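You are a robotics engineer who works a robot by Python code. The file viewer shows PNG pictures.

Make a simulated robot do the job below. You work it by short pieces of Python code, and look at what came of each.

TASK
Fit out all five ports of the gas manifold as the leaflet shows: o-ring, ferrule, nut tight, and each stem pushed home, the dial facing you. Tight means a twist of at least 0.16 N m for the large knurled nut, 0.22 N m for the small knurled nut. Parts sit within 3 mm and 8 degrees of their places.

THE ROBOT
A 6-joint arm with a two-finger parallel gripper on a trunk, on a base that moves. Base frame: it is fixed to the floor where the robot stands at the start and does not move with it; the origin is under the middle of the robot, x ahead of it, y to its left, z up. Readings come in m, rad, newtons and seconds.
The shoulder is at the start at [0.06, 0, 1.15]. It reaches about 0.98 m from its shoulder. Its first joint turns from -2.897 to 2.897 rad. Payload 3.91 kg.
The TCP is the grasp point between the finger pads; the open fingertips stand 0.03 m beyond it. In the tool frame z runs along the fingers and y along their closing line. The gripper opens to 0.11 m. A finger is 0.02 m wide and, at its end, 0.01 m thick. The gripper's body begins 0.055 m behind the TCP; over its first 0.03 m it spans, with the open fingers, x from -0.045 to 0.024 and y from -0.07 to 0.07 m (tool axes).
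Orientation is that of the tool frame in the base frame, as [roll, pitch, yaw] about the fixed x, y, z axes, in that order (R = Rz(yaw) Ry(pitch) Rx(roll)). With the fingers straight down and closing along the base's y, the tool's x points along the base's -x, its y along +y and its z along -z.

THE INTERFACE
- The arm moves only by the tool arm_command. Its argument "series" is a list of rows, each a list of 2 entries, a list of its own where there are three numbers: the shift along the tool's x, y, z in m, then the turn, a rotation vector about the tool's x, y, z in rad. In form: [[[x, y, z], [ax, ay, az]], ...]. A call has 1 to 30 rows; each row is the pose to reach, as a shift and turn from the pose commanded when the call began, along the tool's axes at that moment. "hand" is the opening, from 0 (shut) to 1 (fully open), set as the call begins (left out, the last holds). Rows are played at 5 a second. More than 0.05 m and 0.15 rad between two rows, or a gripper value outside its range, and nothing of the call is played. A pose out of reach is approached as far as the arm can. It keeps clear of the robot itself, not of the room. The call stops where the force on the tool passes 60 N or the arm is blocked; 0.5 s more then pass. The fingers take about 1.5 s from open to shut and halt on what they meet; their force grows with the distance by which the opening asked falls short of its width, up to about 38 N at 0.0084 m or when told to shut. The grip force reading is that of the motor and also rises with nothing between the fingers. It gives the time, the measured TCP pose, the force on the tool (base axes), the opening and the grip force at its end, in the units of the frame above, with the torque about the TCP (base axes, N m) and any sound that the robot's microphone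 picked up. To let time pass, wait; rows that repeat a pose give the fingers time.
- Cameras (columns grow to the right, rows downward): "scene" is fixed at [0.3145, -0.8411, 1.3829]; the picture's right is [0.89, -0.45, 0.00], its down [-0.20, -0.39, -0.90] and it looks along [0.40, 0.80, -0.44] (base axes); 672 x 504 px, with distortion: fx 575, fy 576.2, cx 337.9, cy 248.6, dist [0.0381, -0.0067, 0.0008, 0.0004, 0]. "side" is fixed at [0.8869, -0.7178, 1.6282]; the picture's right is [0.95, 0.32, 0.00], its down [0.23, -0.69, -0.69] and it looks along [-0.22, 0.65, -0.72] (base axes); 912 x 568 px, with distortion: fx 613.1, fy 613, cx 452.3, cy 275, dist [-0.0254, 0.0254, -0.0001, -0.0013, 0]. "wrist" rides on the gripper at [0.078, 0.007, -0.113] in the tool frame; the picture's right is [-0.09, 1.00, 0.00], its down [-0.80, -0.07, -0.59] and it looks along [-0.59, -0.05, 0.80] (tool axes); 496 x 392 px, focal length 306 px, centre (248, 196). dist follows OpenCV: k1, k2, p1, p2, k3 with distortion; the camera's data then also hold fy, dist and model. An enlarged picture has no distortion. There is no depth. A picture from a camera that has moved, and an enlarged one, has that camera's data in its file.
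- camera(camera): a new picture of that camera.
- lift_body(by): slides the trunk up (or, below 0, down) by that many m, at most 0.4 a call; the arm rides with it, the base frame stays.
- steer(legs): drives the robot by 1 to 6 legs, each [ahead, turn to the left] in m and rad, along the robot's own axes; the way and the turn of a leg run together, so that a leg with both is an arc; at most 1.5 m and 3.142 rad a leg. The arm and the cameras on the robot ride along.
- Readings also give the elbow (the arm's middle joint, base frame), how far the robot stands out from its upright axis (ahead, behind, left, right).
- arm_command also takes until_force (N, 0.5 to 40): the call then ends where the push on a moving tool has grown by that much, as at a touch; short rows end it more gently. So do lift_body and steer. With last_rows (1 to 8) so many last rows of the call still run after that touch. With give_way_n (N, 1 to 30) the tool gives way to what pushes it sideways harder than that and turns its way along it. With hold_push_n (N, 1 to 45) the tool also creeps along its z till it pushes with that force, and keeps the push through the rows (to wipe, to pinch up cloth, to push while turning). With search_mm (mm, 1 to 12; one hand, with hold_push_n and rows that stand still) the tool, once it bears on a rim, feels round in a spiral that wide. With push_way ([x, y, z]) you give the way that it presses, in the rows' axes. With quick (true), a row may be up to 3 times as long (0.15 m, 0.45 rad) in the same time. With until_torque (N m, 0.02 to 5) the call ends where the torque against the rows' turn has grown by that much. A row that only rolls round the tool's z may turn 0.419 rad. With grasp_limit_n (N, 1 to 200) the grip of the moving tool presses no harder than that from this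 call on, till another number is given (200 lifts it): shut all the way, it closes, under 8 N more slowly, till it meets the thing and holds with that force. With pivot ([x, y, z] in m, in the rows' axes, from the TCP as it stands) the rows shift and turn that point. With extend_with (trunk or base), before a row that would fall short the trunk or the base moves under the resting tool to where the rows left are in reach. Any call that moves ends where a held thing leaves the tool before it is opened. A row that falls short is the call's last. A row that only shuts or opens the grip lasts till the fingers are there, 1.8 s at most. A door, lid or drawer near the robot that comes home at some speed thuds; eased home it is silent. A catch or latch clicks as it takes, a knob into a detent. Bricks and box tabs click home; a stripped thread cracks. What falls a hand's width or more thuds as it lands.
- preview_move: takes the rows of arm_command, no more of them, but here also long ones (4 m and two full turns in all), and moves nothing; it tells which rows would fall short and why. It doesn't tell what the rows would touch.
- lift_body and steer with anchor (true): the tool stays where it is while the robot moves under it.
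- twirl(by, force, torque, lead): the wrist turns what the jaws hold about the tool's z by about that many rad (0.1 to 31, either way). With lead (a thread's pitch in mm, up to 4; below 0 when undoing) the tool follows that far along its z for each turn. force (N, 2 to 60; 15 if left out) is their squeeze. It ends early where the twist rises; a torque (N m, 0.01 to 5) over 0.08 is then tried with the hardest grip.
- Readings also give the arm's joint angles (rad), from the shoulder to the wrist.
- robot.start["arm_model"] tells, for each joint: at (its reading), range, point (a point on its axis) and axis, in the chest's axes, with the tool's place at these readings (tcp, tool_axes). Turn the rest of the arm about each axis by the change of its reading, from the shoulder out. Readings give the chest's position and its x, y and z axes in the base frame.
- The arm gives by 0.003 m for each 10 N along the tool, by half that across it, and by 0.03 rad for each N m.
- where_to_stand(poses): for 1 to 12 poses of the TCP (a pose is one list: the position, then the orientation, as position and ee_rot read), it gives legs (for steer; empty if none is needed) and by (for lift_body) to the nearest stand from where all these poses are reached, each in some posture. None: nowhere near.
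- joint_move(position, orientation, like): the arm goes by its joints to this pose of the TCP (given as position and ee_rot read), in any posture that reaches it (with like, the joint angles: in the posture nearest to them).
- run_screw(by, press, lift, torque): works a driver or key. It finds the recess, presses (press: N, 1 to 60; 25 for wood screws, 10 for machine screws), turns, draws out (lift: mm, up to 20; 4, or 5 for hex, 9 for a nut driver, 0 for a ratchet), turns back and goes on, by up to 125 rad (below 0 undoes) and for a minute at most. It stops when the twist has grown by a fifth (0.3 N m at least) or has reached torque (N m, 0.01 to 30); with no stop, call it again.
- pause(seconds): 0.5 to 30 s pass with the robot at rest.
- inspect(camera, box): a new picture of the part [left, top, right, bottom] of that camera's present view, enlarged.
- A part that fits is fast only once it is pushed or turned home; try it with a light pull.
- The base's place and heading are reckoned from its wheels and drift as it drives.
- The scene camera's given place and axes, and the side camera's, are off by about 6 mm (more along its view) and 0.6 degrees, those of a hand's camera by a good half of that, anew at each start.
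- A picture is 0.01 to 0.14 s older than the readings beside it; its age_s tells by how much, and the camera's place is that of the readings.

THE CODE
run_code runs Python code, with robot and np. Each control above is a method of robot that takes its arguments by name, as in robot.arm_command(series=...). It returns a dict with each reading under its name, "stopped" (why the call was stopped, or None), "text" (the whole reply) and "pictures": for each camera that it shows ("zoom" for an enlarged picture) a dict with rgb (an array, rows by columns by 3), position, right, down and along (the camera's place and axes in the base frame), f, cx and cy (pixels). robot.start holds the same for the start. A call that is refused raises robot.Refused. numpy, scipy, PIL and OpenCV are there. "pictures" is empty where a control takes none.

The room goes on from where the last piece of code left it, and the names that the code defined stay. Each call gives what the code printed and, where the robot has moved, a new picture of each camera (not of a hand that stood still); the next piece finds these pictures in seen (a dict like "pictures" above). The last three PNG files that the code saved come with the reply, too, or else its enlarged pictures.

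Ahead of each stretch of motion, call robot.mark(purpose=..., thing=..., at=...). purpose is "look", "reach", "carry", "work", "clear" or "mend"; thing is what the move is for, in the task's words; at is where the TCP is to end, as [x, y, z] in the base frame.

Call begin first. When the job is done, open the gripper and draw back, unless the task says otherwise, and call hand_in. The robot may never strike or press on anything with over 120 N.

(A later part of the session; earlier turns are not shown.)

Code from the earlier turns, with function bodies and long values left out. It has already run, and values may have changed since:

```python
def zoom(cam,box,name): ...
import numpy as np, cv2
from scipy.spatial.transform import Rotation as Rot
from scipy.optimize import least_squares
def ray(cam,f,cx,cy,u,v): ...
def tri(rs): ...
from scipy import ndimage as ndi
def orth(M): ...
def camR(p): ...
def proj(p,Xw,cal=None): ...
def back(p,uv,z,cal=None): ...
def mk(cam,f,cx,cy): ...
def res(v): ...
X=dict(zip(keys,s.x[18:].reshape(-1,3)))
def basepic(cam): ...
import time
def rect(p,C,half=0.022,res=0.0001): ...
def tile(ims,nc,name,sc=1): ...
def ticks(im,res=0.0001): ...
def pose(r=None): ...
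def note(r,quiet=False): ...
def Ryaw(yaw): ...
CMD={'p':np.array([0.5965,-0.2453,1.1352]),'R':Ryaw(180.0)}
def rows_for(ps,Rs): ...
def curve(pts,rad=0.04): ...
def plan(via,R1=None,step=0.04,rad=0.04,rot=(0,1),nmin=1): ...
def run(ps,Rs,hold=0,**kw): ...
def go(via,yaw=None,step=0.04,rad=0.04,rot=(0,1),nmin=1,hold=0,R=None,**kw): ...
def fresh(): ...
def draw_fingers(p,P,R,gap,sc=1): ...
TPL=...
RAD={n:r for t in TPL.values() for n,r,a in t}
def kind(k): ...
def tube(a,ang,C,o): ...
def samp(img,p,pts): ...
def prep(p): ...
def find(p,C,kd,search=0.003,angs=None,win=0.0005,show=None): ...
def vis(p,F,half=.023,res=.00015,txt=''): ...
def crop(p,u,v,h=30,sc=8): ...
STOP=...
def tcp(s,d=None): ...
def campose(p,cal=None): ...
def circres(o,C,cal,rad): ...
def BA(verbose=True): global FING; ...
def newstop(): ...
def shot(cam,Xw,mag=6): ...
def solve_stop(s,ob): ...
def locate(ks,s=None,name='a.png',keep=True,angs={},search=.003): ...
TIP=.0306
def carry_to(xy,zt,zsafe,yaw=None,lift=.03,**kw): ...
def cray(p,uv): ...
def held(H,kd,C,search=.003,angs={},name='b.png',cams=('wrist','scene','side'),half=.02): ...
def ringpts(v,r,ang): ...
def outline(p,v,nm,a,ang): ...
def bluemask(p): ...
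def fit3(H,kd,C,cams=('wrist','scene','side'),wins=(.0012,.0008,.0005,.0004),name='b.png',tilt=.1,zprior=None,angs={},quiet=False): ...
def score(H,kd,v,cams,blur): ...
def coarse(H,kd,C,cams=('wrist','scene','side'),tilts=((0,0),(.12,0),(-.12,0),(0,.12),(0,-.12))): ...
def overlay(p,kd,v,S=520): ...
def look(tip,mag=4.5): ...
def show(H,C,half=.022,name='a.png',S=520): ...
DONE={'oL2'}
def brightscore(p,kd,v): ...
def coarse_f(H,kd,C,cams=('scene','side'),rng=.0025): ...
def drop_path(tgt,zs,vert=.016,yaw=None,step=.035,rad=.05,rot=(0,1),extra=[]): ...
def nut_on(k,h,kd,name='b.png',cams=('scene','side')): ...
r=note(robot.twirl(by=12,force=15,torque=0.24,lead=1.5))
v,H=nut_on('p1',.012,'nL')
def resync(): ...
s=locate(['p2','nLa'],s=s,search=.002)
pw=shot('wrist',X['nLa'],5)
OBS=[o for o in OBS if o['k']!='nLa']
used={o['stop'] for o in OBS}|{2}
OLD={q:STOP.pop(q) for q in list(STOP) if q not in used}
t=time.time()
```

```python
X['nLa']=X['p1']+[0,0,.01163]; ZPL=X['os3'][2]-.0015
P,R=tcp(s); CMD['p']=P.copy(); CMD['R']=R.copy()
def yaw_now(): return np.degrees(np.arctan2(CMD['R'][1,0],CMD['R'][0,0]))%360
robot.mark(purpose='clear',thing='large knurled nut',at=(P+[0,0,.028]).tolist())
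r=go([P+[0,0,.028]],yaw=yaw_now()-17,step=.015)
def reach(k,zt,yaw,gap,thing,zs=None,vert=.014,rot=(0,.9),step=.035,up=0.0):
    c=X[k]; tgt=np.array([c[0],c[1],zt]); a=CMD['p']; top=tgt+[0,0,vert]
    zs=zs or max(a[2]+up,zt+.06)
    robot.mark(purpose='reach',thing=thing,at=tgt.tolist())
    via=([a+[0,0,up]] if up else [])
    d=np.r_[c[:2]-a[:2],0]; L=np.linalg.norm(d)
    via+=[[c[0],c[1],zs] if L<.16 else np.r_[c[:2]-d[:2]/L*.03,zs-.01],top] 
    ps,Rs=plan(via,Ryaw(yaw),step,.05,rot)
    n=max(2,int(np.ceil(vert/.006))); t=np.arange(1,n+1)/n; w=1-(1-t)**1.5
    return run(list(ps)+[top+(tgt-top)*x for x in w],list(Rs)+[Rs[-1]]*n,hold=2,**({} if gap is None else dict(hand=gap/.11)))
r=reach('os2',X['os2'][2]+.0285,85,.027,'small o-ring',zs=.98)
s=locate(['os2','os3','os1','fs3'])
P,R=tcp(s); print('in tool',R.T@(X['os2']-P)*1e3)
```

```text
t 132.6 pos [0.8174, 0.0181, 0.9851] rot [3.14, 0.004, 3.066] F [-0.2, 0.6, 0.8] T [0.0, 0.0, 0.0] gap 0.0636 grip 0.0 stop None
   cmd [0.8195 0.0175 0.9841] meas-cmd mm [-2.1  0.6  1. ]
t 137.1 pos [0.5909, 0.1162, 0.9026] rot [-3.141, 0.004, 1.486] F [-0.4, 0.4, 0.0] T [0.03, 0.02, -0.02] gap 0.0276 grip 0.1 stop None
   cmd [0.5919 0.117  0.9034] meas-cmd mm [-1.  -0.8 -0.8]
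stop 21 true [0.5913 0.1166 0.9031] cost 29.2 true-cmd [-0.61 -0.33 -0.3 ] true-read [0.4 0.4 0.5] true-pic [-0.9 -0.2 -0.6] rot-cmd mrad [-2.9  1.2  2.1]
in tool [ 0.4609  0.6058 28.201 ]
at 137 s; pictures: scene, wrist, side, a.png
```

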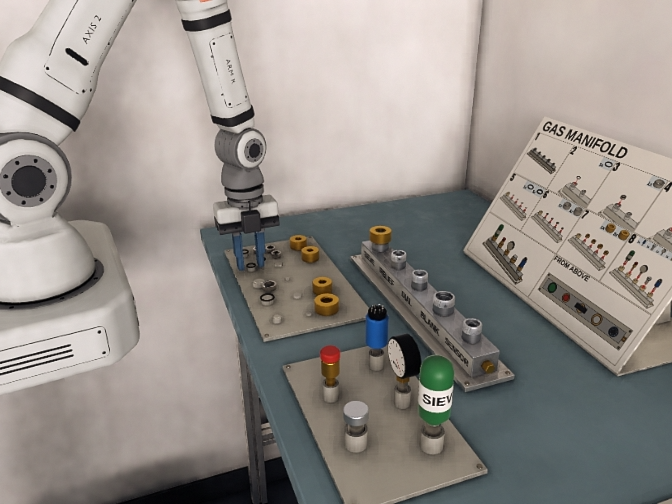

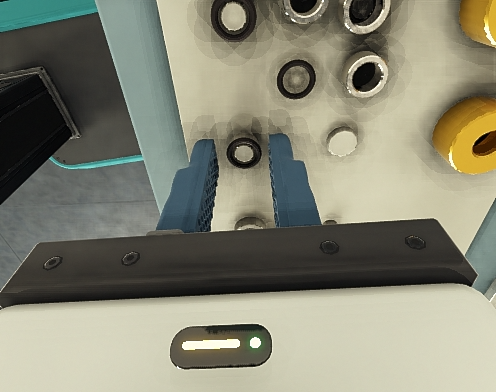

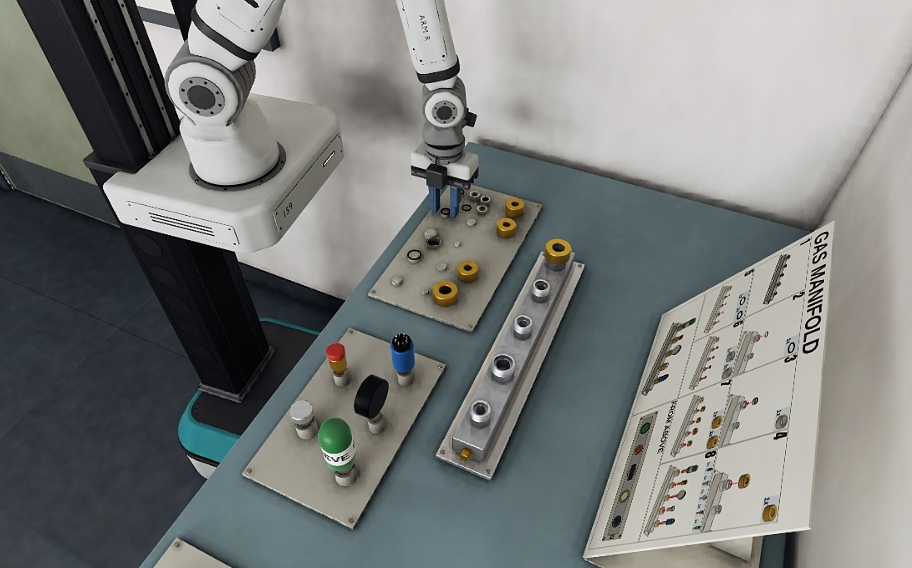

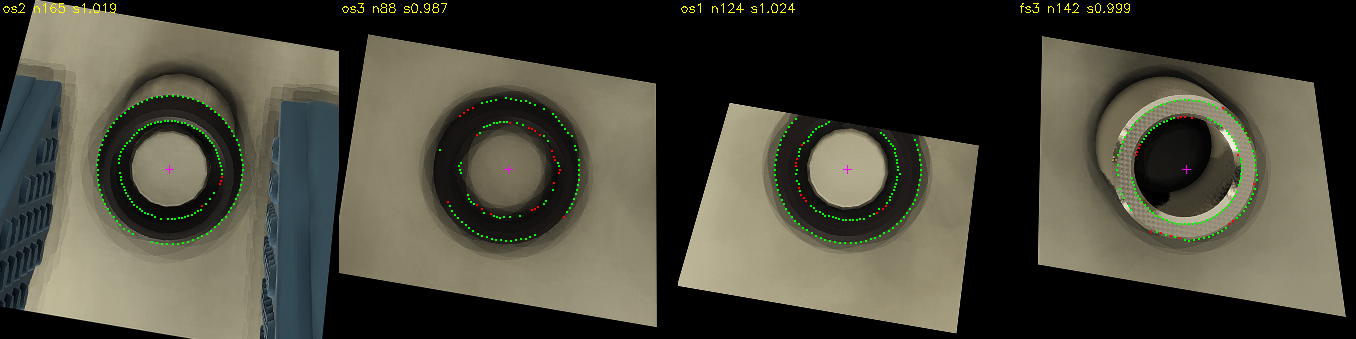

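```python
OBS=[o for o in OBS if o['stop']!=s]
RAD['osc']=.00795
YC=-.00015
def grip(k,P,R,N,dz=0,fixx=True):
    CMD['p']=P.copy(); q=R.T@(X[k]-P); m=R@np.array([q[0] if fixx else 0,q[1]-YC,0])+[0,0,dz]
    r=run([P+m],[CMD['R']],hand=0.0,grasp_limit_n=N)
    q=R.T@(X[k]-P-m); q[1]=YC; DONE.add(k); return q
def carry(pk,inT,hz,thing,yaw=85,zs=None,vert=.010,lift=.012,rot=(.05,.9),extra=[]):
    c=X[pk]; off=-(Ryaw(yaw)@inT); tgt=np.array([c[0]+off[0]-.0006,c[1]+off[1]+.0002,c[2]+hz])
    robot.mark(purpose='carry',thing=thing,at=tgt.tolist())
    a=CMD['p']; top=tgt+[0,0,vert]; zs=zs or top[2]+.018
    ps,Rs=plan([[a[0],a[1],zs-.005]]+extra+[[tgt[0],tgt[1],zs],top],Ryaw(yaw),.038,.04,rot)
    n=max(2,int(np.ceil(vert/.005))); t=np.arange(1,n+1)/n; w=1-(1-t)**1.5
    return run(list(ps)+[top+(tgt-top)*x for x in w],list(Rs)+[Rs[-1]]*n,hold=3)
def measure(pk,kd,inT,feats,cams=('wrist','scene','side'),angs={},mag=4.5,tilt=.3,v0=None):
    s=locate(feats,search=.0025,angs=angs,keep=False)
    P,R=tcp(s); H=look(P+R@inT,mag)
    v=np.r_[P+R@inT,0,0] if v0 is None else np.r_[P+R@inT,v0[3:]]
    if kd[0]=='o': v=coarse(H,kd,v)
    v=fit3(H,kd,v,cams=cams,wins=(.0007,.0005,.0004,.0003),tilt=tilt)
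    print('in tool',np.round(R.T@(v[:3]-P)*1e3,2),'part-port',np.round((v[:3]-X[pk])*1e3,2))
    return s,P,R,v,H
inT=grip('os2',P,R,6)
r=carry('p2',inT,TIP+.004,'small o-ring to RELIEF port')
s,P,R,v,H=measure('p2','os',inT,['nLa','p2','nL2'],angs={'p2':np.r_[np.arange(40,132,2.)]})
```

```text
t 138.8 pos [0.5925, 0.1163, 0.9027] rot [3.14, 0.002, 1.488] F [0.0, 0.2, 0.6] T [0.0, -0.03, 0.01] gap 0.0183 grip 7.9 stop None
   cmd [0.5921 0.117  0.9031] meas-cmd mm [ 0.4 -0.7 -0.4]
t 142.5 pos [0.8118, -0.0615, 0.965] rot [3.14, 0.002, 1.488] F [0.3, 0.1, 0.3] T [0.04, 0.02, -0.01] gap 0.0183 grip 7.7 stop None
   cmd [ 0.8102 -0.0621  0.9642] meas-cmd mm [1.6 0.6 0.8]
stop 22 true [ 0.8115 -0.0612  0.9652] cost 2.9 true-cmd [1.29 0.83 1.05] true-read [-0.3  0.3  0.2] true-pic [-0.  -1.1  1.1] rot-cmd mrad [-1.7  0.2  2.9]
fit3 os [ 0.8113 -0.0612  0.9386] tilt deg [-0.4 -6.2] {'wrist': 145, 'scene': 89, 'side': 137}
in tool [ 0.1  -0.12 26.66] part-port [0.72 1.07 8.99]
at 143 s; pictures: scene, wrist, side, a.png, b.png
```

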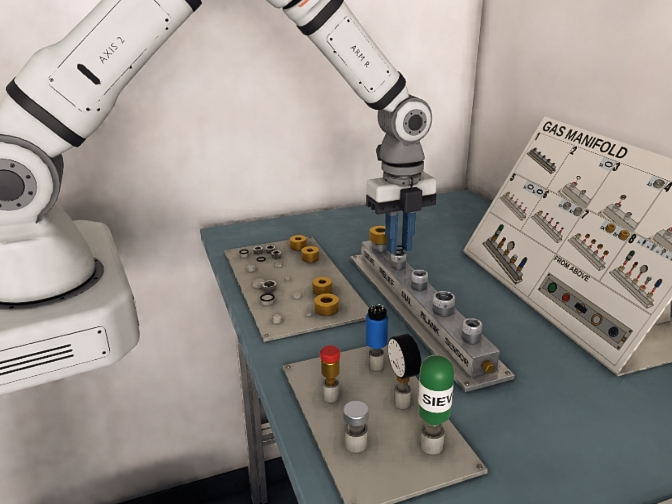

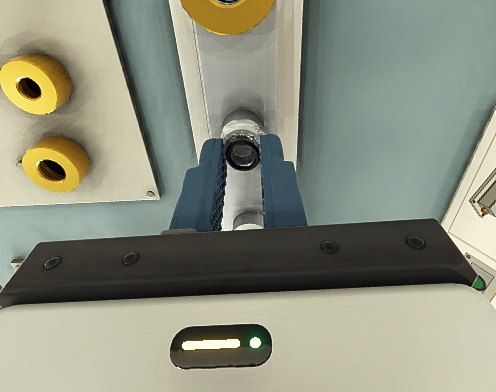

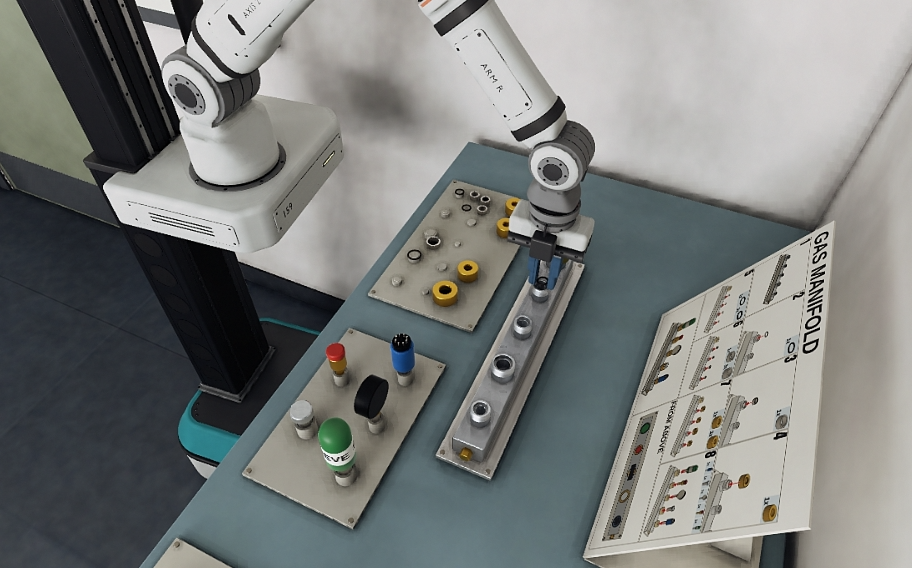

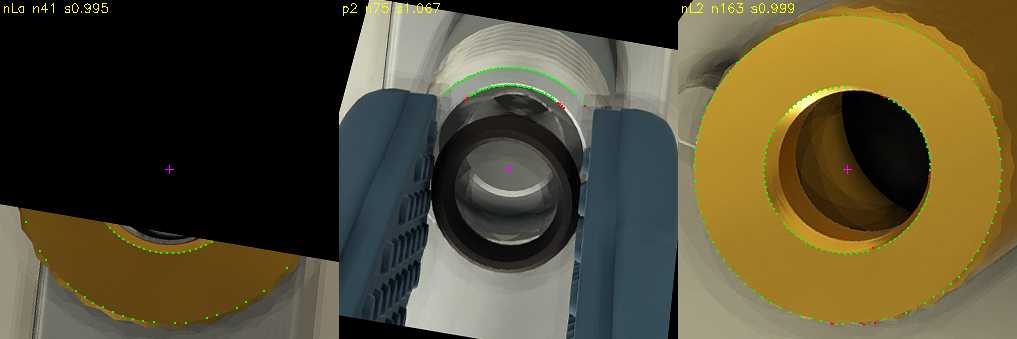

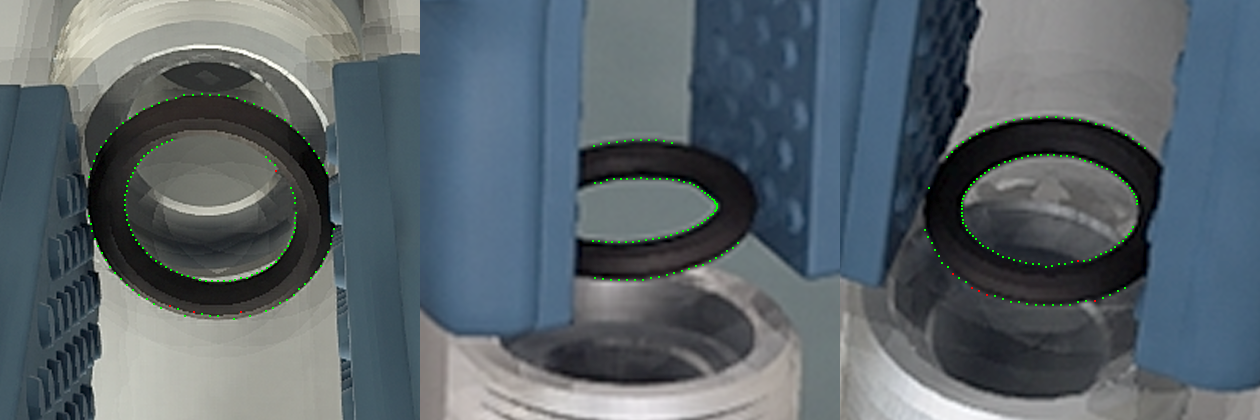

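```python
def lower(pk,P,R,v,zt,thing,hold=2):
    CMD['p']=P.copy(); d=X[pk]-v[:3]; tgt=np.r_[P[:2]+d[:2],zt]
    robot.mark(purpose='carry',thing=thing,at=tgt.tolist())
    return go([np.r_[tgt[:2],(P[2]+zt)/2+.0005],tgt],step=.003,hold=hold)
inT=R.T@(v[:3]-P)
r=lower('p2',P,R,v,X['p2'][2]+TIP+.0002,'small o-ring into RELIEF port',hold=3)
s,P,R,v,H=measure('p2','os',inT,['nLa','p2','nL2'],angs={'p2':np.r_[np.arange(40,132,2.)]},v0=v)
```

```text
t 143.6 pos [0.8089, -0.0628, 0.9603] rot [3.14, 0.002, 1.488] F [-0.5, -0.7, 1.4] T [-0.03, 0.0, 0.0] gap 0.0183 grip 7.7 stop None
   cmd [ 0.8107 -0.0623  0.9604] meas-cmd mm [-1.8 -0.5 -0.1]
stop 23 true [ 0.8096 -0.063   0.9599] cost 2.3 true-cmd [-1.13 -0.72 -0.46] true-read [ 0.7 -0.2 -0.4] true-pic [ 0.4 -0.3  0.8] rot-cmd mrad [-1.9  0.   2.7]
fit3 os [ 0.8095 -0.063   0.9332] tilt deg [-0.6 -6.5] {'wrist': 149, 'scene': 82, 'side': 125}
in tool [ 0.07 -0.1  26.72] part-port [-1.1  -0.75  3.62]
at 144 s; pictures: scene, wrist, side, a.png, b.png
```

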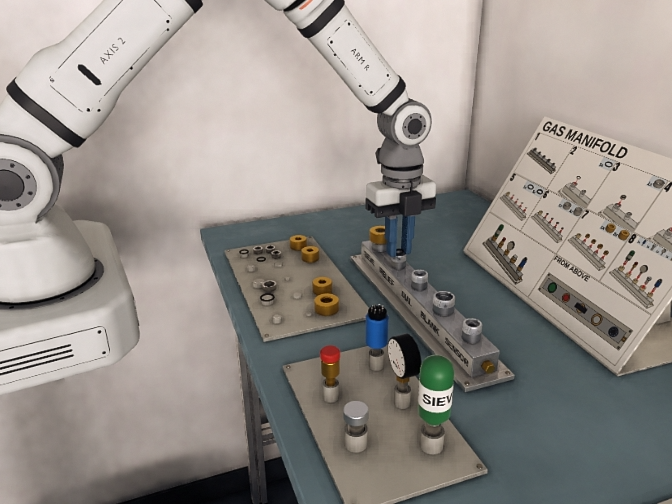

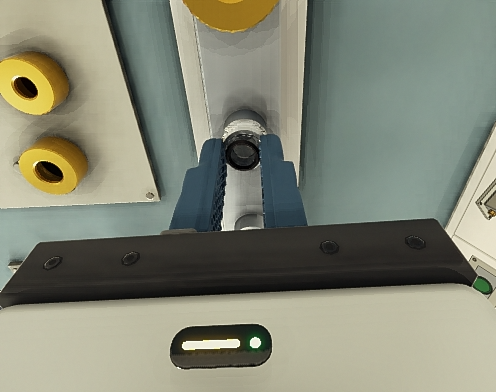

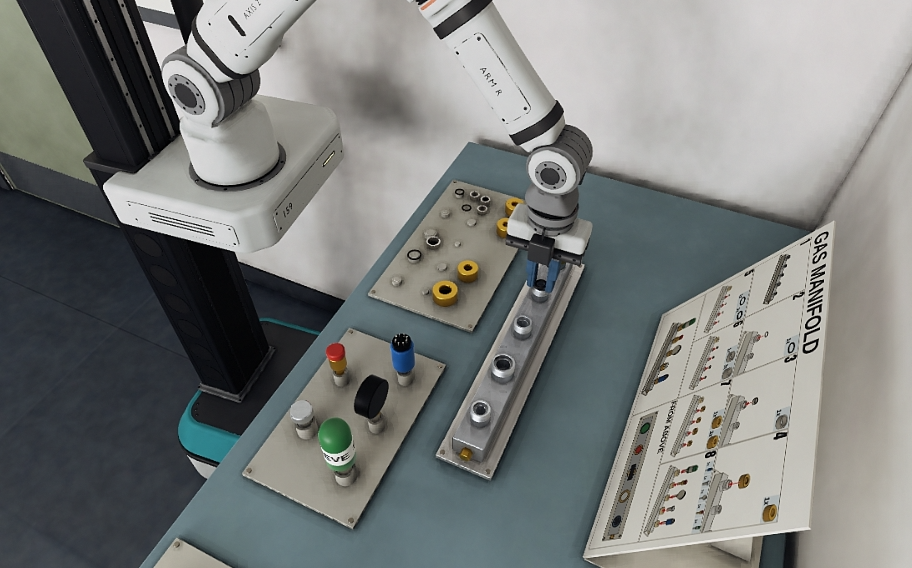

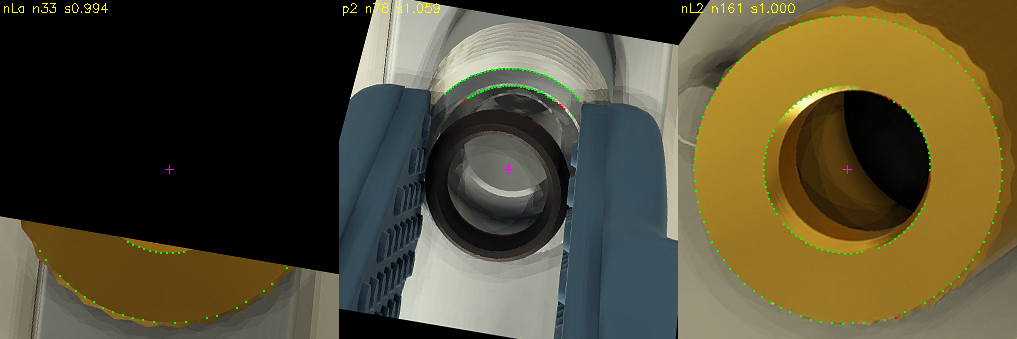

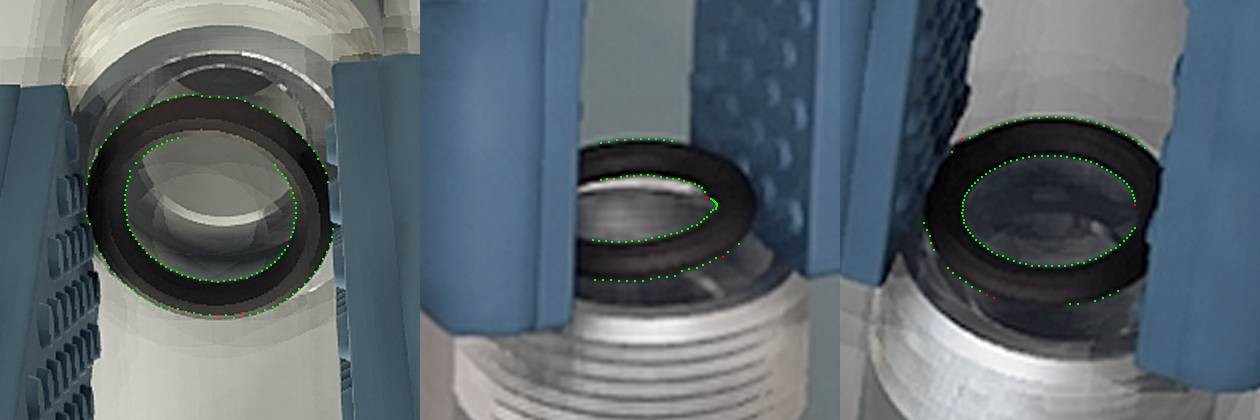

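```python
def nudge(pk,P,v,dz=0,g=1.0,hold=2):
    CMD['p']=P.copy(); d=X[pk]-v[:3]; m=np.r_[d[:2]*g,dz]; print('nudge',np.round(m*1e3,2))
    return run([P+m],[CMD['R']],hold=hold)
r=nudge('p2',P,v,dz=.0003,g=.9)
s,P,R,v,H=measure('p2','os',inT,['nLa','p2','nL2'],angs={'p2':np.r_[np.arange(40,132,2.)]},v0=v)
```

```text
nudge [0.99 0.68 0.3 ]
t 144.3 pos [0.8113, -0.0623, 0.9597] rot [3.14, 0.002, 1.488] F [0.7, -0.7, 0.9] T [-0.03, 0.02, 0.03] gap 0.0183 grip 7.9 stop None
   cmd [ 0.8106 -0.0623  0.9602] meas-cmd mm [ 0.7  0.  -0.5]
stop 24 true [ 0.8103 -0.0621  0.96  ] cost 2.3 true-cmd [-0.34  0.26 -0.21] true-read [-1.   0.2  0.3] true-pic [-0.5 -0.3  0.8] rot-cmd mrad [-1.7 -0.1  2.7]
fit3 os [ 0.8101 -0.0621  0.9333] tilt deg [-0.6 -6.4] {'wrist': 156, 'scene': 86, 'side': 133}
in tool [-0.   -0.13 26.75] part-port [-0.48  0.12  3.68]
at 144 s; pictures: scene, wrist, side, a.png, b.png
```

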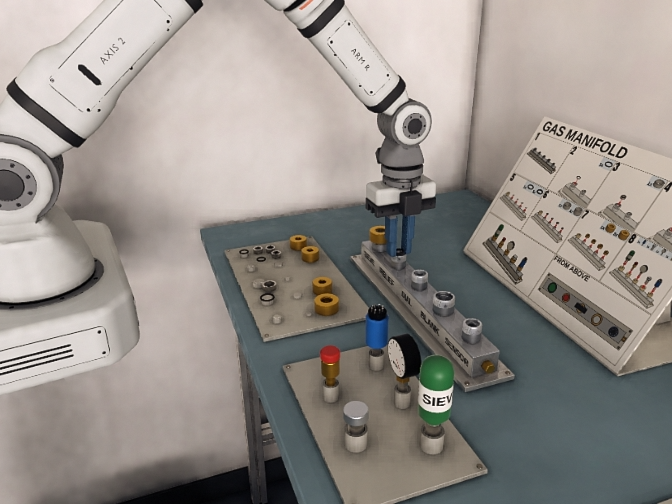

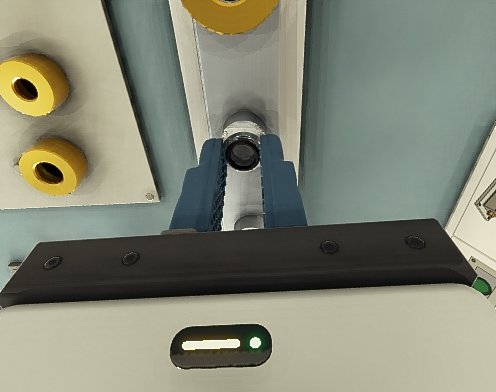

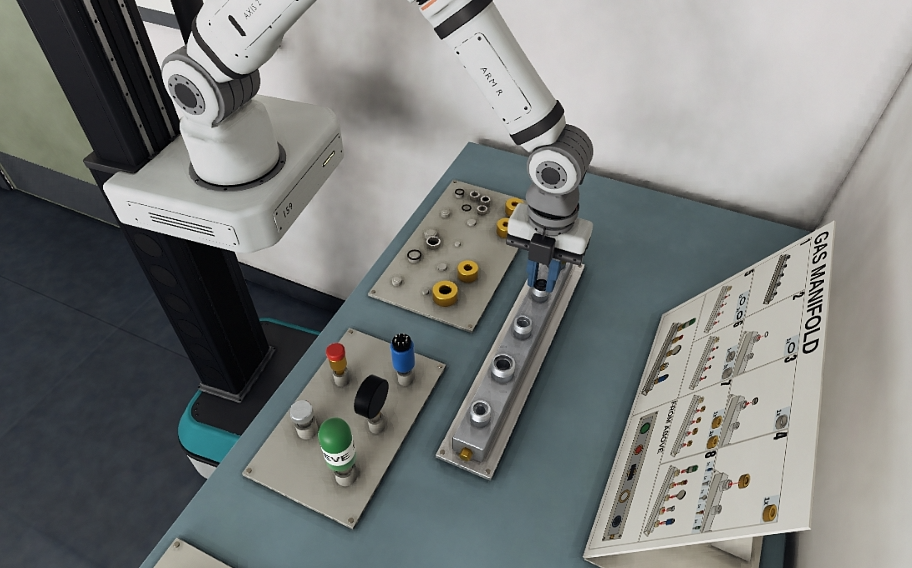

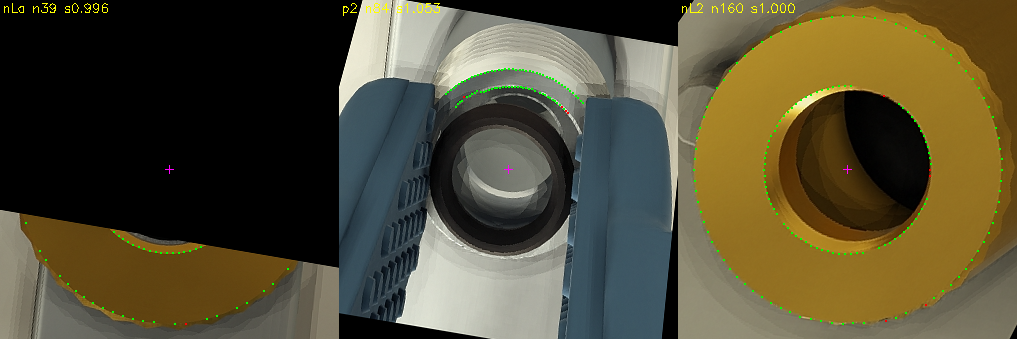

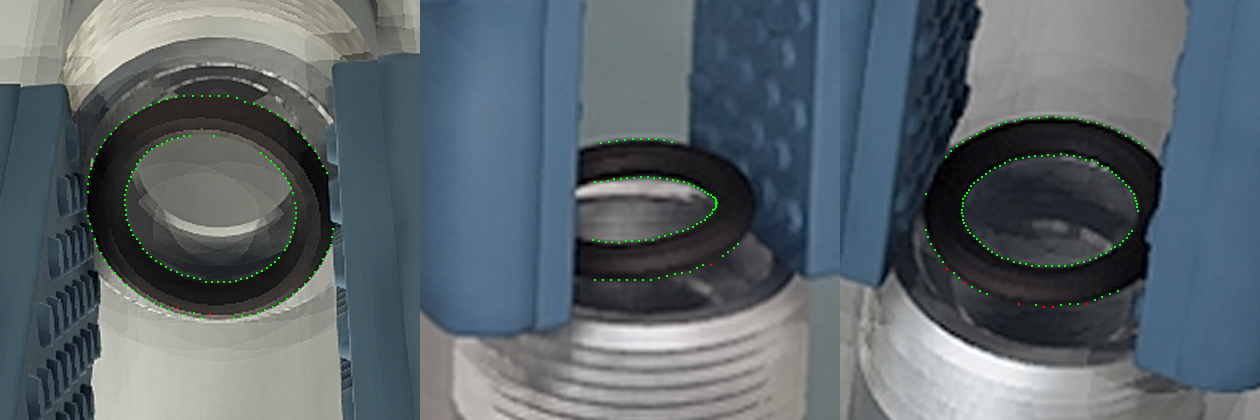

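```python
def release(pk,P,gap,thing,m=(0,0,0),h=-.003):
    CMD['p']=P.copy(); robot.mark(purpose='clear',thing=thing,at=P.tolist())
    r=run([P+np.array(m)],[CMD['R']],hold=1,hand=gap/.11)
    s=newstop(); STOP[s]['p']=P+np.array(m); H=look(X[pk]+[0,0,h]); show(H,X[pk],half=.018); return H
H=release('p2',P,.0265,'small o-ring',m=(.0002,0,0))
```

```text
t 145.3 pos [0.8118, -0.0623, 0.9606] rot [3.14, 0.002, 1.488] F [-0.3, 0.3, 0.0] T [0.01, -0.01, -0.01] gap 0.026 grip 0.0 stop None
   cmd [ 0.8105 -0.0621  0.96  ] meas-cmd mm [ 1.3 -0.2  0.6]
at 145 s; pictures: scene, wrist, side, a.png
```

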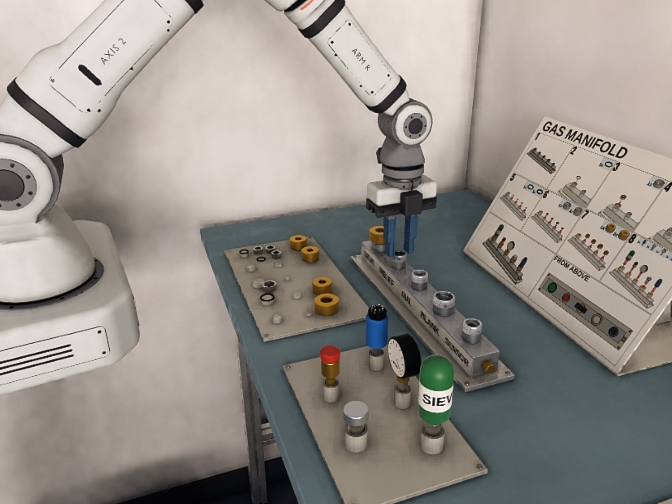

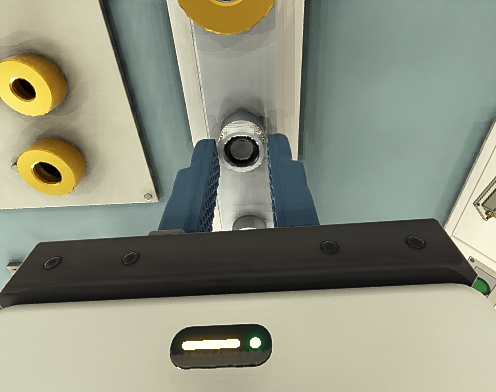

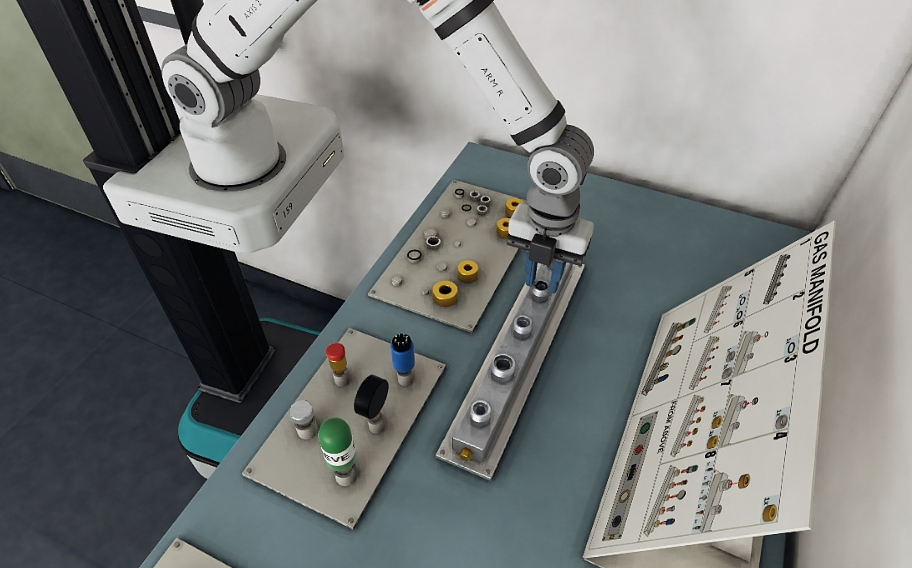

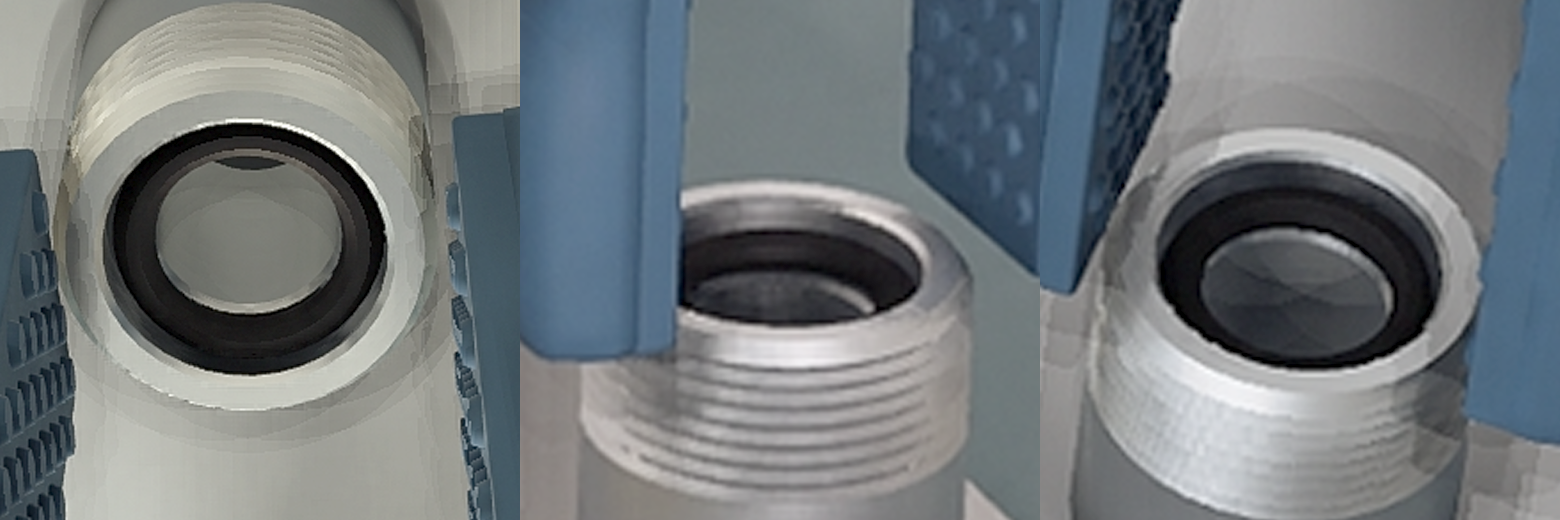

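```python
def reach(k,zt,yaw,gap,thing,up=.022,vert=.014,rot=(0.02,.92),step=.038,zs=None,hold=2,extra=[]):
    c=X[k]; tgt=np.array([c[0],c[1],zt]); a=CMD['p']; top=tgt+[0,0,vert]
    robot.mark(purpose='reach',thing=thing,at=tgt.tolist())
    zs=zs or top[2]+.035
    via=([a+[0,0,up]] if up else [])+extra+[[c[0],c[1],zs],top]
    ps,Rs=plan(via,Ryaw(yaw),step,.04,rot)
    n=max(2,int(np.ceil(vert/.006))); t=np.arange(1,n+1)/n; w=1-(1-t)**1.5
    ps=list(ps)+[top+(tgt-top)*x for x in w]; Rs=list(Rs)+[Rs[-1]]*n
    pv=robot.preview_move(series=rows_for(ps,Rs))['text']
    if 'every row' not in pv: raise RuntimeError(pv)
    return run(ps,Rs,hold=hold,**({} if gap is None else dict(hand=gap/.11)))
CMD['p']+=[.0004,0,0]
r=reach('os3',ZPL+TIP+.003,38,None,'small o-ring',up=.03)
s=locate(['os3','fs1','fs3','fs2','os1'],keep=False)
P,R=tcp(s); print('in tool',R.T@(X['os3']-P)*1e3)
```

```text
t 148.8 pos [0.623, 0.1501, 0.8994] rot [3.138, 0.003, 0.672] F [-0.6, -0.1, -0.2] T [0.01, 0.01, 0.0] gap 0.0261 grip 0.0 stop None
   cmd [0.6233 0.1482 0.899 ] meas-cmd mm [-0.3  1.9  0.4]
stop 26 true [0.6237 0.1484 0.8993] cost 14.3 true-cmd [0.46 0.18 0.25] true-read [ 0.7 -1.7 -0.1] true-pic [-0.3 -0.2  1.3] rot-cmd mrad [-4.2  1.1  6.5]
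in tool [-0.3531 -0.2304 32.3533]
at 149 s; pictures: scene, wrist, side, a.png
```

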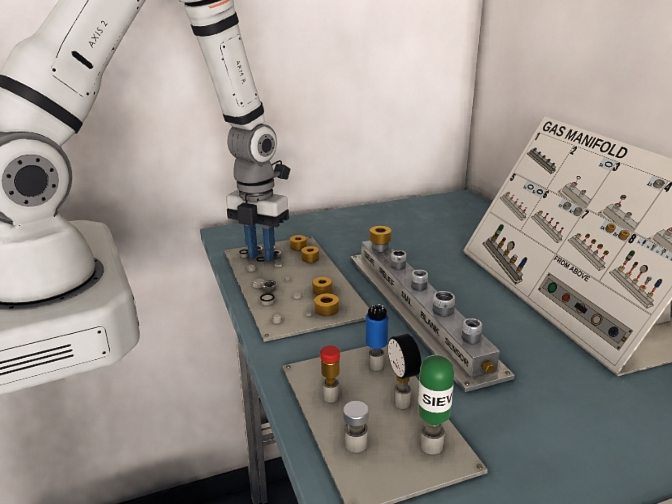

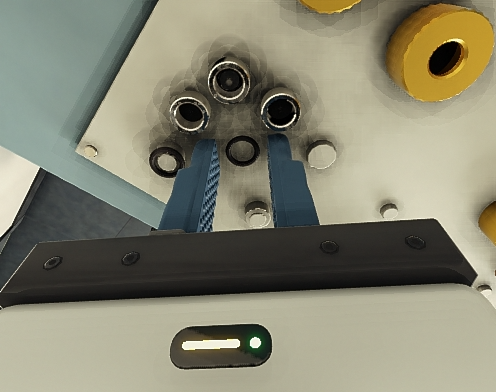

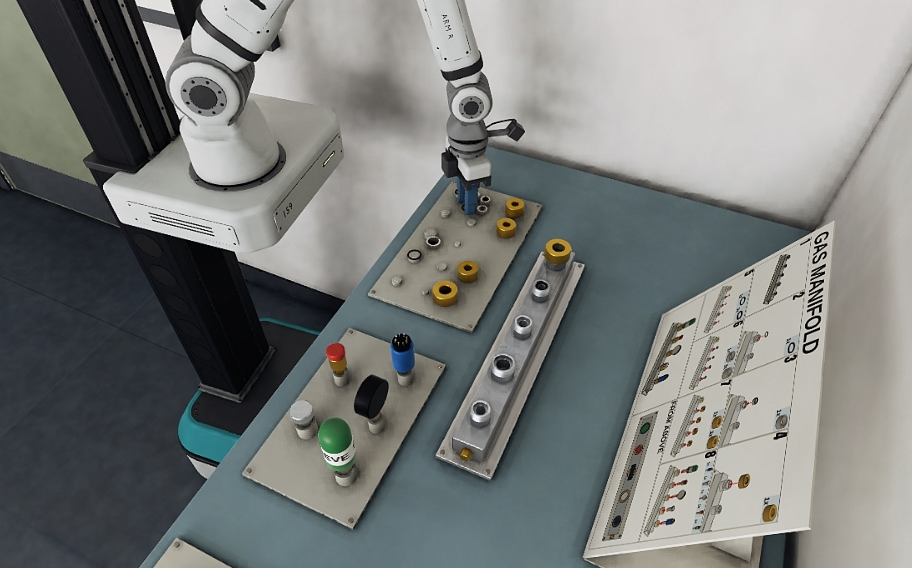

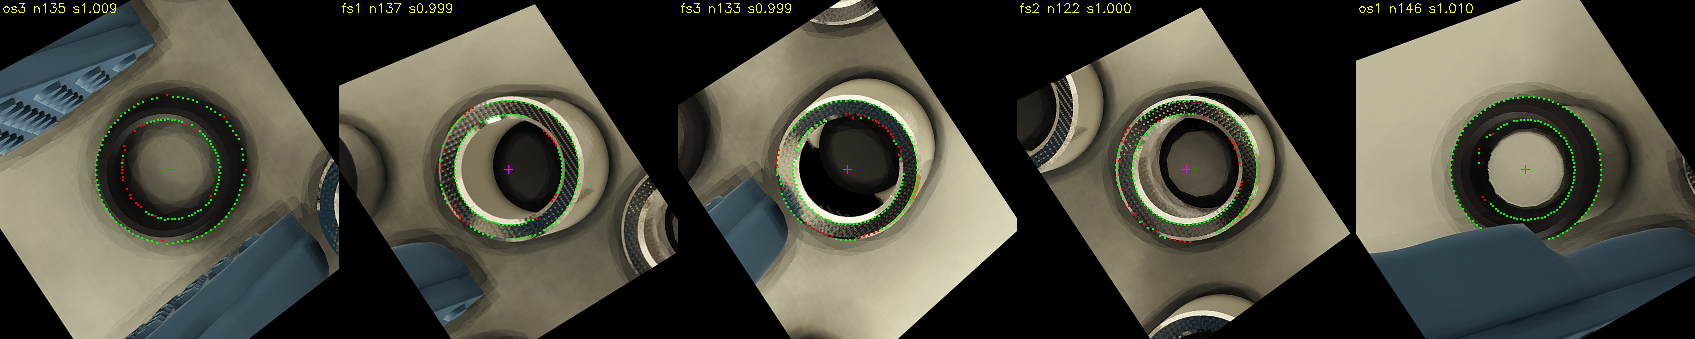

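```python
CMD['p']=CMD['p']+.6*(P-CMD['p'])
tgt=np.r_[X['os3'][:2]-(R@[0,YC,0])[:2],ZPL+TIP]
r=go([tgt],step=.0015,until_force=2.5,hold=1)
r=run([CMD['p']],[CMD['R']],hand=0.0,grasp_limit_n=6); DONE.add('os3')
inT=np.array([0,YC,.028])
def carry(pk,inT,hz,thing,yaw=85,zs=None,vert=.012,rot=(.08,.85),extra=[],bias=(-.0003,0),hold=3):
    c=X[pk]; off=-(Ryaw(yaw)@inT); tgt=np.array([c[0]+off[0]+bias[0],c[1]+off[1]+bias[1],c[2]+hz])
    robot.mark(purpose='carry',thing=thing,at=tgt.tolist())
    a=CMD['p']; top=tgt+[0,0,vert]; zs=zs or top[2]+.018
    ps,Rs=plan([[a[0],a[1],zs-.005]]+extra+[[tgt[0],tgt[1],zs],top],Ryaw(yaw),.038,.04,rot)
    n=max(3,int(np.ceil(vert/.003))); t=np.arange(1,n+1)/n; w=1-(1-t)**1.7
    return run(list(ps)+[top+(tgt-top)*x for x in w],list(Rs)+[Rs[-1]]*n,hold=hold)
if r['finger_gap']>.016:
    r=carry('p3',inT,TIP+.0012,'small o-ring to DIAL port')
    s,P,R,v,H=measure('p3','os',inT,['p2','p3','nL2'],angs={'p3':np.r_[np.arange(40,132,2.)]})
```

```text
t 149.8 pos [0.6233, 0.1474, 0.8962] rot [3.138, 0.005, 0.672] F [0.5, 0.0, 0.1] T [0.0, 0.0, -0.03] gap 0.0261 grip 0.0 stop None
   cmd [0.6234 0.1481 0.896 ] meas-cmd mm [-0.1 -0.7  0.2]
t 151.0 pos [0.6232, 0.147, 0.8961] rot [3.141, 0.002, 0.664] F [-0.4, -0.9, 0.6] T [0.01, 0.02, -0.01] gap 0.0179 grip 8.4 stop None
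   cmd [0.6234 0.1481 0.896 ] meas-cmd mm [-0.2 -1.1  0.1]
t 155.5 pos [0.8025, -0.1427, 0.9597] rot [3.14, -0.001, 1.481] F [0.3, 0.0, -0.5] T [0.04, 0.02, -0.02] gap 0.0179 grip 7.9 stop None
   cmd [ 0.8017 -0.1418  0.9613] meas-cmd mm [ 0.8 -0.9 -1.6]
stop 27 true [ 0.805  -0.1405  0.9637] cost 19.8 true-cmd [3.32 1.34 2.38] true-read [2.5 2.2 4. ] true-pic [1.7 1.6 2. ] rot-cmd mrad [-0.  -1.1  4.3]
fit3 os [ 0.8054 -0.1386  0.9378] tilt deg [2.  1.8] {'wrist': 125, 'scene': 18, 'side': 11}
in tool [ 1.87  0.22 25.96] part-port [3.57 3.16 8.23]
at 156 s; pictures: scene, wrist, side, a.png, b.png
```

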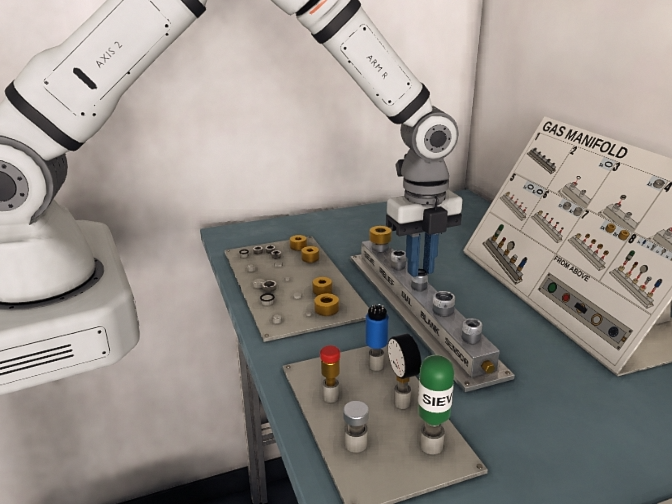

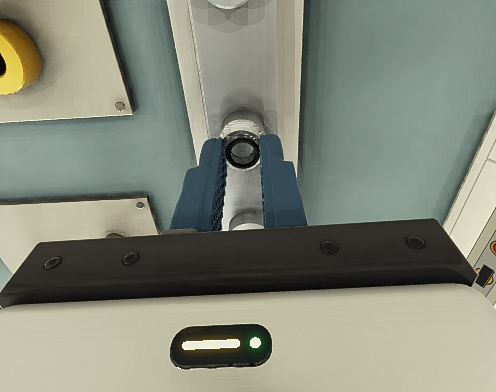

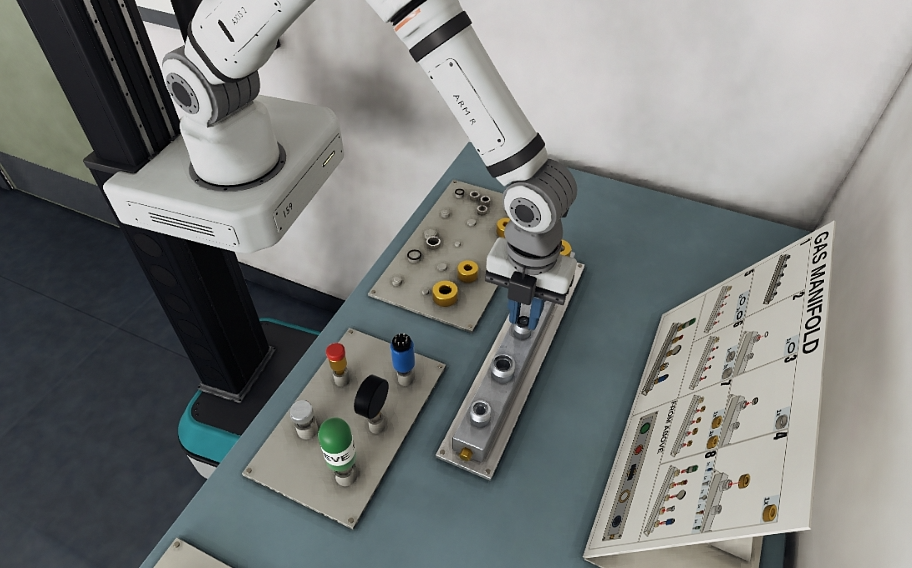

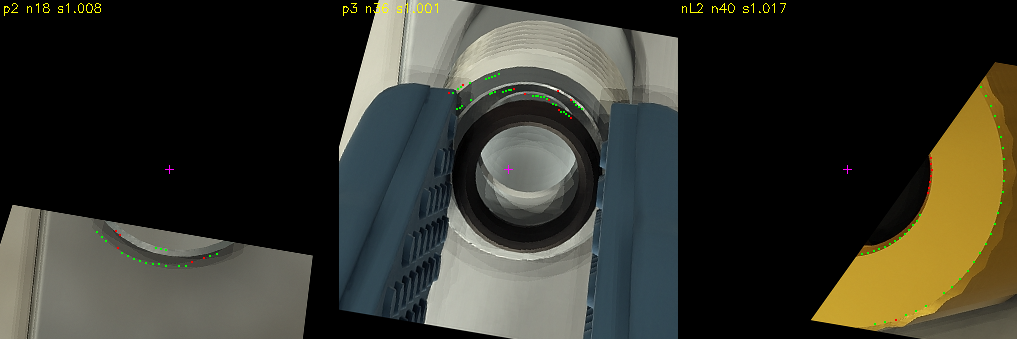

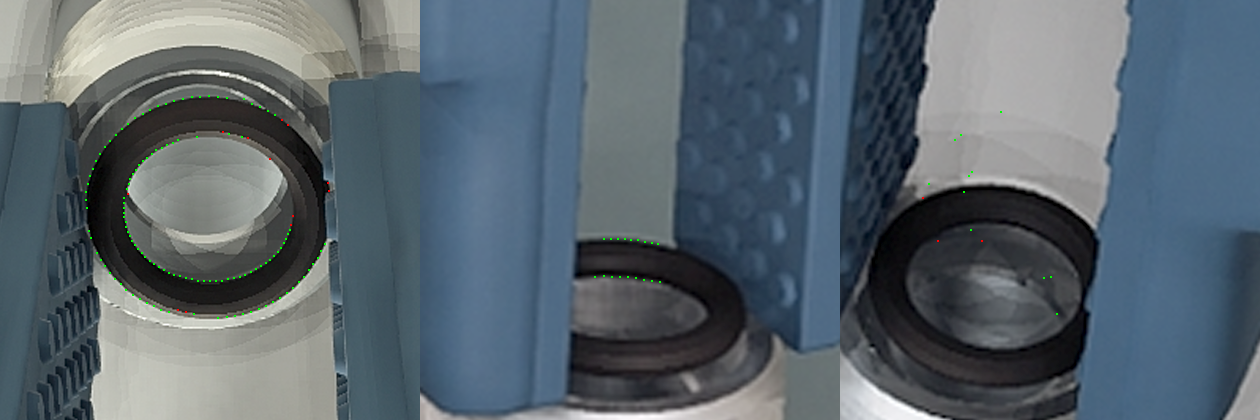

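```python
def edges(p,v,kd,ang,win,avoid=None):
    g=prep(p); bm=bluemask(p); E=[]
    for nm,_,a in TPL[kd]:
        uv,n,sc=outline(p,v,nm,a,ang); w=max(win*sc.mean(),1.6); d=np.linspace(-w,w,41)
        q=uv[:,None,:]+n[:,None,:]*d[None,:,None]-.5
        I=np.stack([ndi.map_coordinates(g[...,k],[q[...,1],q[...,0]],order=1,cval=np.nan) for k in range(3)],-1)
        dI=np.gradient(I,d,axis=1); G=dI.sum(-1)*np.sign(a)/1.7 if a else np.linalg.norm(dI,axis=-1)
        G=ndi.gaussian_filter1d(G,max(.5,.4/(d[1]-d[0])),axis=1); B=ndi.map_coordinates(bm if avoid is None else np.maximum(bm,avoid),[q[...,1],q[...,0]],order=0)
        J=[];U=[];W=[]
        for j in range(len(ang)):
            if np.isnan(G[j]).any(): continue
            i=G[j].argmax()
            if 1<i<39 and G[j,i]>.010 and not B[j,i]: J.append(j);U.append(q[j,i]+.5);W.append(min(1,G[j,i]/.04))
        if J: E.append((nm,a,ang[J],np.array(U),np.array(W)))
    return E
HGT={'o':0,'f':.010,'n':.0195}
def partmask(p,v,kd):
    m=np.zeros(p['rgb'].shape[:2],'u1'); ang=np.radians(np.arange(0,360,10.))
    r=max(RAD[t[0]]+abs(t[2]) for t in TPL[kd])+(.0005 if kd[0]=='o' else .0009)
    A=ringpts(v,r,ang); pts=np.r_[proj(p,A),proj(p,A-[0,0,HGT[kd[0]]])]
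    cv2.fillConvexPoly(m,cv2.convexHull(np.round(pts).astype('i4')),1); return m
def measure(pk,kd,inT,v0=None,mag=4.2,fixed=None,H=None,s=None,name='b.png'):
    tilt={'o':.3,'f':.05,'n':.03}[kd[0]]; fixed=fixed or (('scene','side') if kd[0]!='f' else ('side',))
    if s is None:
        s=newstop(); S=STOP[s]; S['p']=(S['read']+S['pic']+CMD['p'])/3
    STOP[s]['d']=np.zeros(6); P0_,R=tcp(s)
    H=H or look(P0_+R@inT-[0,0,.002],mag)
    v=np.r_[P0_+R@inT,0,0] if v0 is None else np.r_[P0_+R@inT,v0[3:]]
    def shiftsearch(c,v,rng,fn):
        p=H[c]; o,Rc=campose(p); g=np.arange(-rng,rng+1e-6,.0003)
        _,a,b=max((fn(p,v+np.r_[Rc[:,0]*a+Rc[:,1]*b,0,0]),a,b) for a in g for b in g); return Rc[:,0]*a+Rc[:,1]*b
    fn=lambda p,x:(brightscore(p,kd,x) if kd[0]=='f' and p['cam']!='wrist' else score({'c':p},kd,x,('c',),.0003))
    vw=v.copy(); vw[:3]+=shiftsearch('wrist',v,.0012,fn); q=R.T@(vw[:3]-P0_)
    rays=[]
    for c in fixed:
        o=campose(H[c])[0]; d=v[:3]+shiftsearch(c,v,.003,fn)-o; rays.append((o,d/np.linalg.norm(d)))
    A=np.eye(3)/.0015**2; b=A@vw[:3]
    for o,d in rays: M=(np.eye(3)-np.outer(d,d))/.0003**2; A=A+M; b=b+M@o
    C=np.linalg.solve(A,b); x=np.r_[C,v[3:],C-vw[:3]]; x0=x.copy()
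    pkd=kind(pk); vp=np.r_[X[pk],0,0]; full=np.radians(np.arange(0,360,4.)); fine=np.radians(np.arange(0,360,2.))
    for it,win in enumerate((.0007,.0005,.0005,.0004,.0003)):
        STOP[s]['d'][:3]=x[5:]
        E=[(c,False,e) for c in ('wrist',)+tuple(fixed) for e in edges(H[c],x[:5],kd,full,min(win,.0004) if kd[0]=='f' and c=='wrist' else win)]
        if it>=1: E+=[('wrist',True,e) for e in edges(H['wrist'],vp,pkd,fine,[0,.0007,.0005,.0004,.0003][it],partmask(H['wrist'],x[:5],kd))]
        def f(y):
            STOP[s]['d'][:3]=y[5:]
            r=[y[3:5]/tilt*5,y[5:]/.001*3,(R.T@(y[:3]-P0_-y[5:])-inT)/[.001,.0003,.001]*3]
            for c,port,(nm,a,an,U,W) in E:
                uv,n,sc=outline(H[c],vp if port else y[:5],nm,a,an); r.append(np.sum((U-uv)*n,axis=1)*W/(1.0 if c=='wrist' else .45))
            return np.concatenate(r)
        x=least_squares(f,x,x_scale=[.001]*3+[.05]*2+[.001]*3,loss='cauchy').x
    STOP[s]['d'][:3]=x[5:]; v=x[:5]; P,R=tcp(s); ims=[]; inl={}
    for c in H:
        p=H[c]; uv0=proj(p,v[:3]-[0,0,HGT[kd[0]]/2])[0]; sc=p['f']/np.linalg.norm(campose(p)[0]-v[:3]); h=(max(RAD[t[0]] for t in TPL[kd])+.010)*sc; k=440/(2*h)
        M=np.array([[k,0,220-k*(uv0[0]-.5)],[0,k,220-k*(uv0[1]-.5)]]); im=cv2.warpAffine(p['rgb'],M,(440,440),flags=cv2.INTER_CUBIC); im=np.clip(255*(im/255.)**.75,0,255).astype('u1')
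        for cc,port,(nm,a,an,U,W) in E:
            if cc!=c: continue
            uv,n,_=outline(p,vp if port else v,nm,a,an); ok=abs(np.sum((U-uv)*n,axis=1))<(1.8 if c=='wrist' else .8); key='port' if port else c; inl[key]=inl.get(key,0)+int(ok.sum())
            for u,o_ in zip(U,ok):
                xx,yy=np.round(M@[u[0]-.5,u[1]-.5,1]).astype(int)
                if 0<xx<439 and 0<yy<439: im[yy-1:yy+1,xx-1:xx+1]=((0,255,255) if port else (0,255,0)) if o_ else (255,0,0)
        ims.append(im)
    tile(ims,3,name)
    print('true',P,'true-cmd',np.round((P-STOP[s]['cmd'])*1e3,2),'in tool',np.round(R.T@(v[:3]-P)*1e3,2),'tilt',np.round(np.degrees(v[3:]),1),inl,'\n   PART-PORT',np.round((v[:3]-X[pk])*1e3,2))
    return s,P,R,v,H
t=time.time(); s,P,R,v,H=measure('p3','os',inT); print(time.time()-t)
```

```text
true [ 0.8024 -0.1425  0.9604] true-cmd [ 0.76 -0.75 -0.98] in tool [ 0.38 -0.1  28.57] tilt [ 0.3 -0. ] {'wrist': 161, 'port': 138, 'scene': 88, 'side': 127} 
   PART-PORT [ 0.57 -0.36  2.25]
4.475839138031006
at 156 s; pictures: b.png
```

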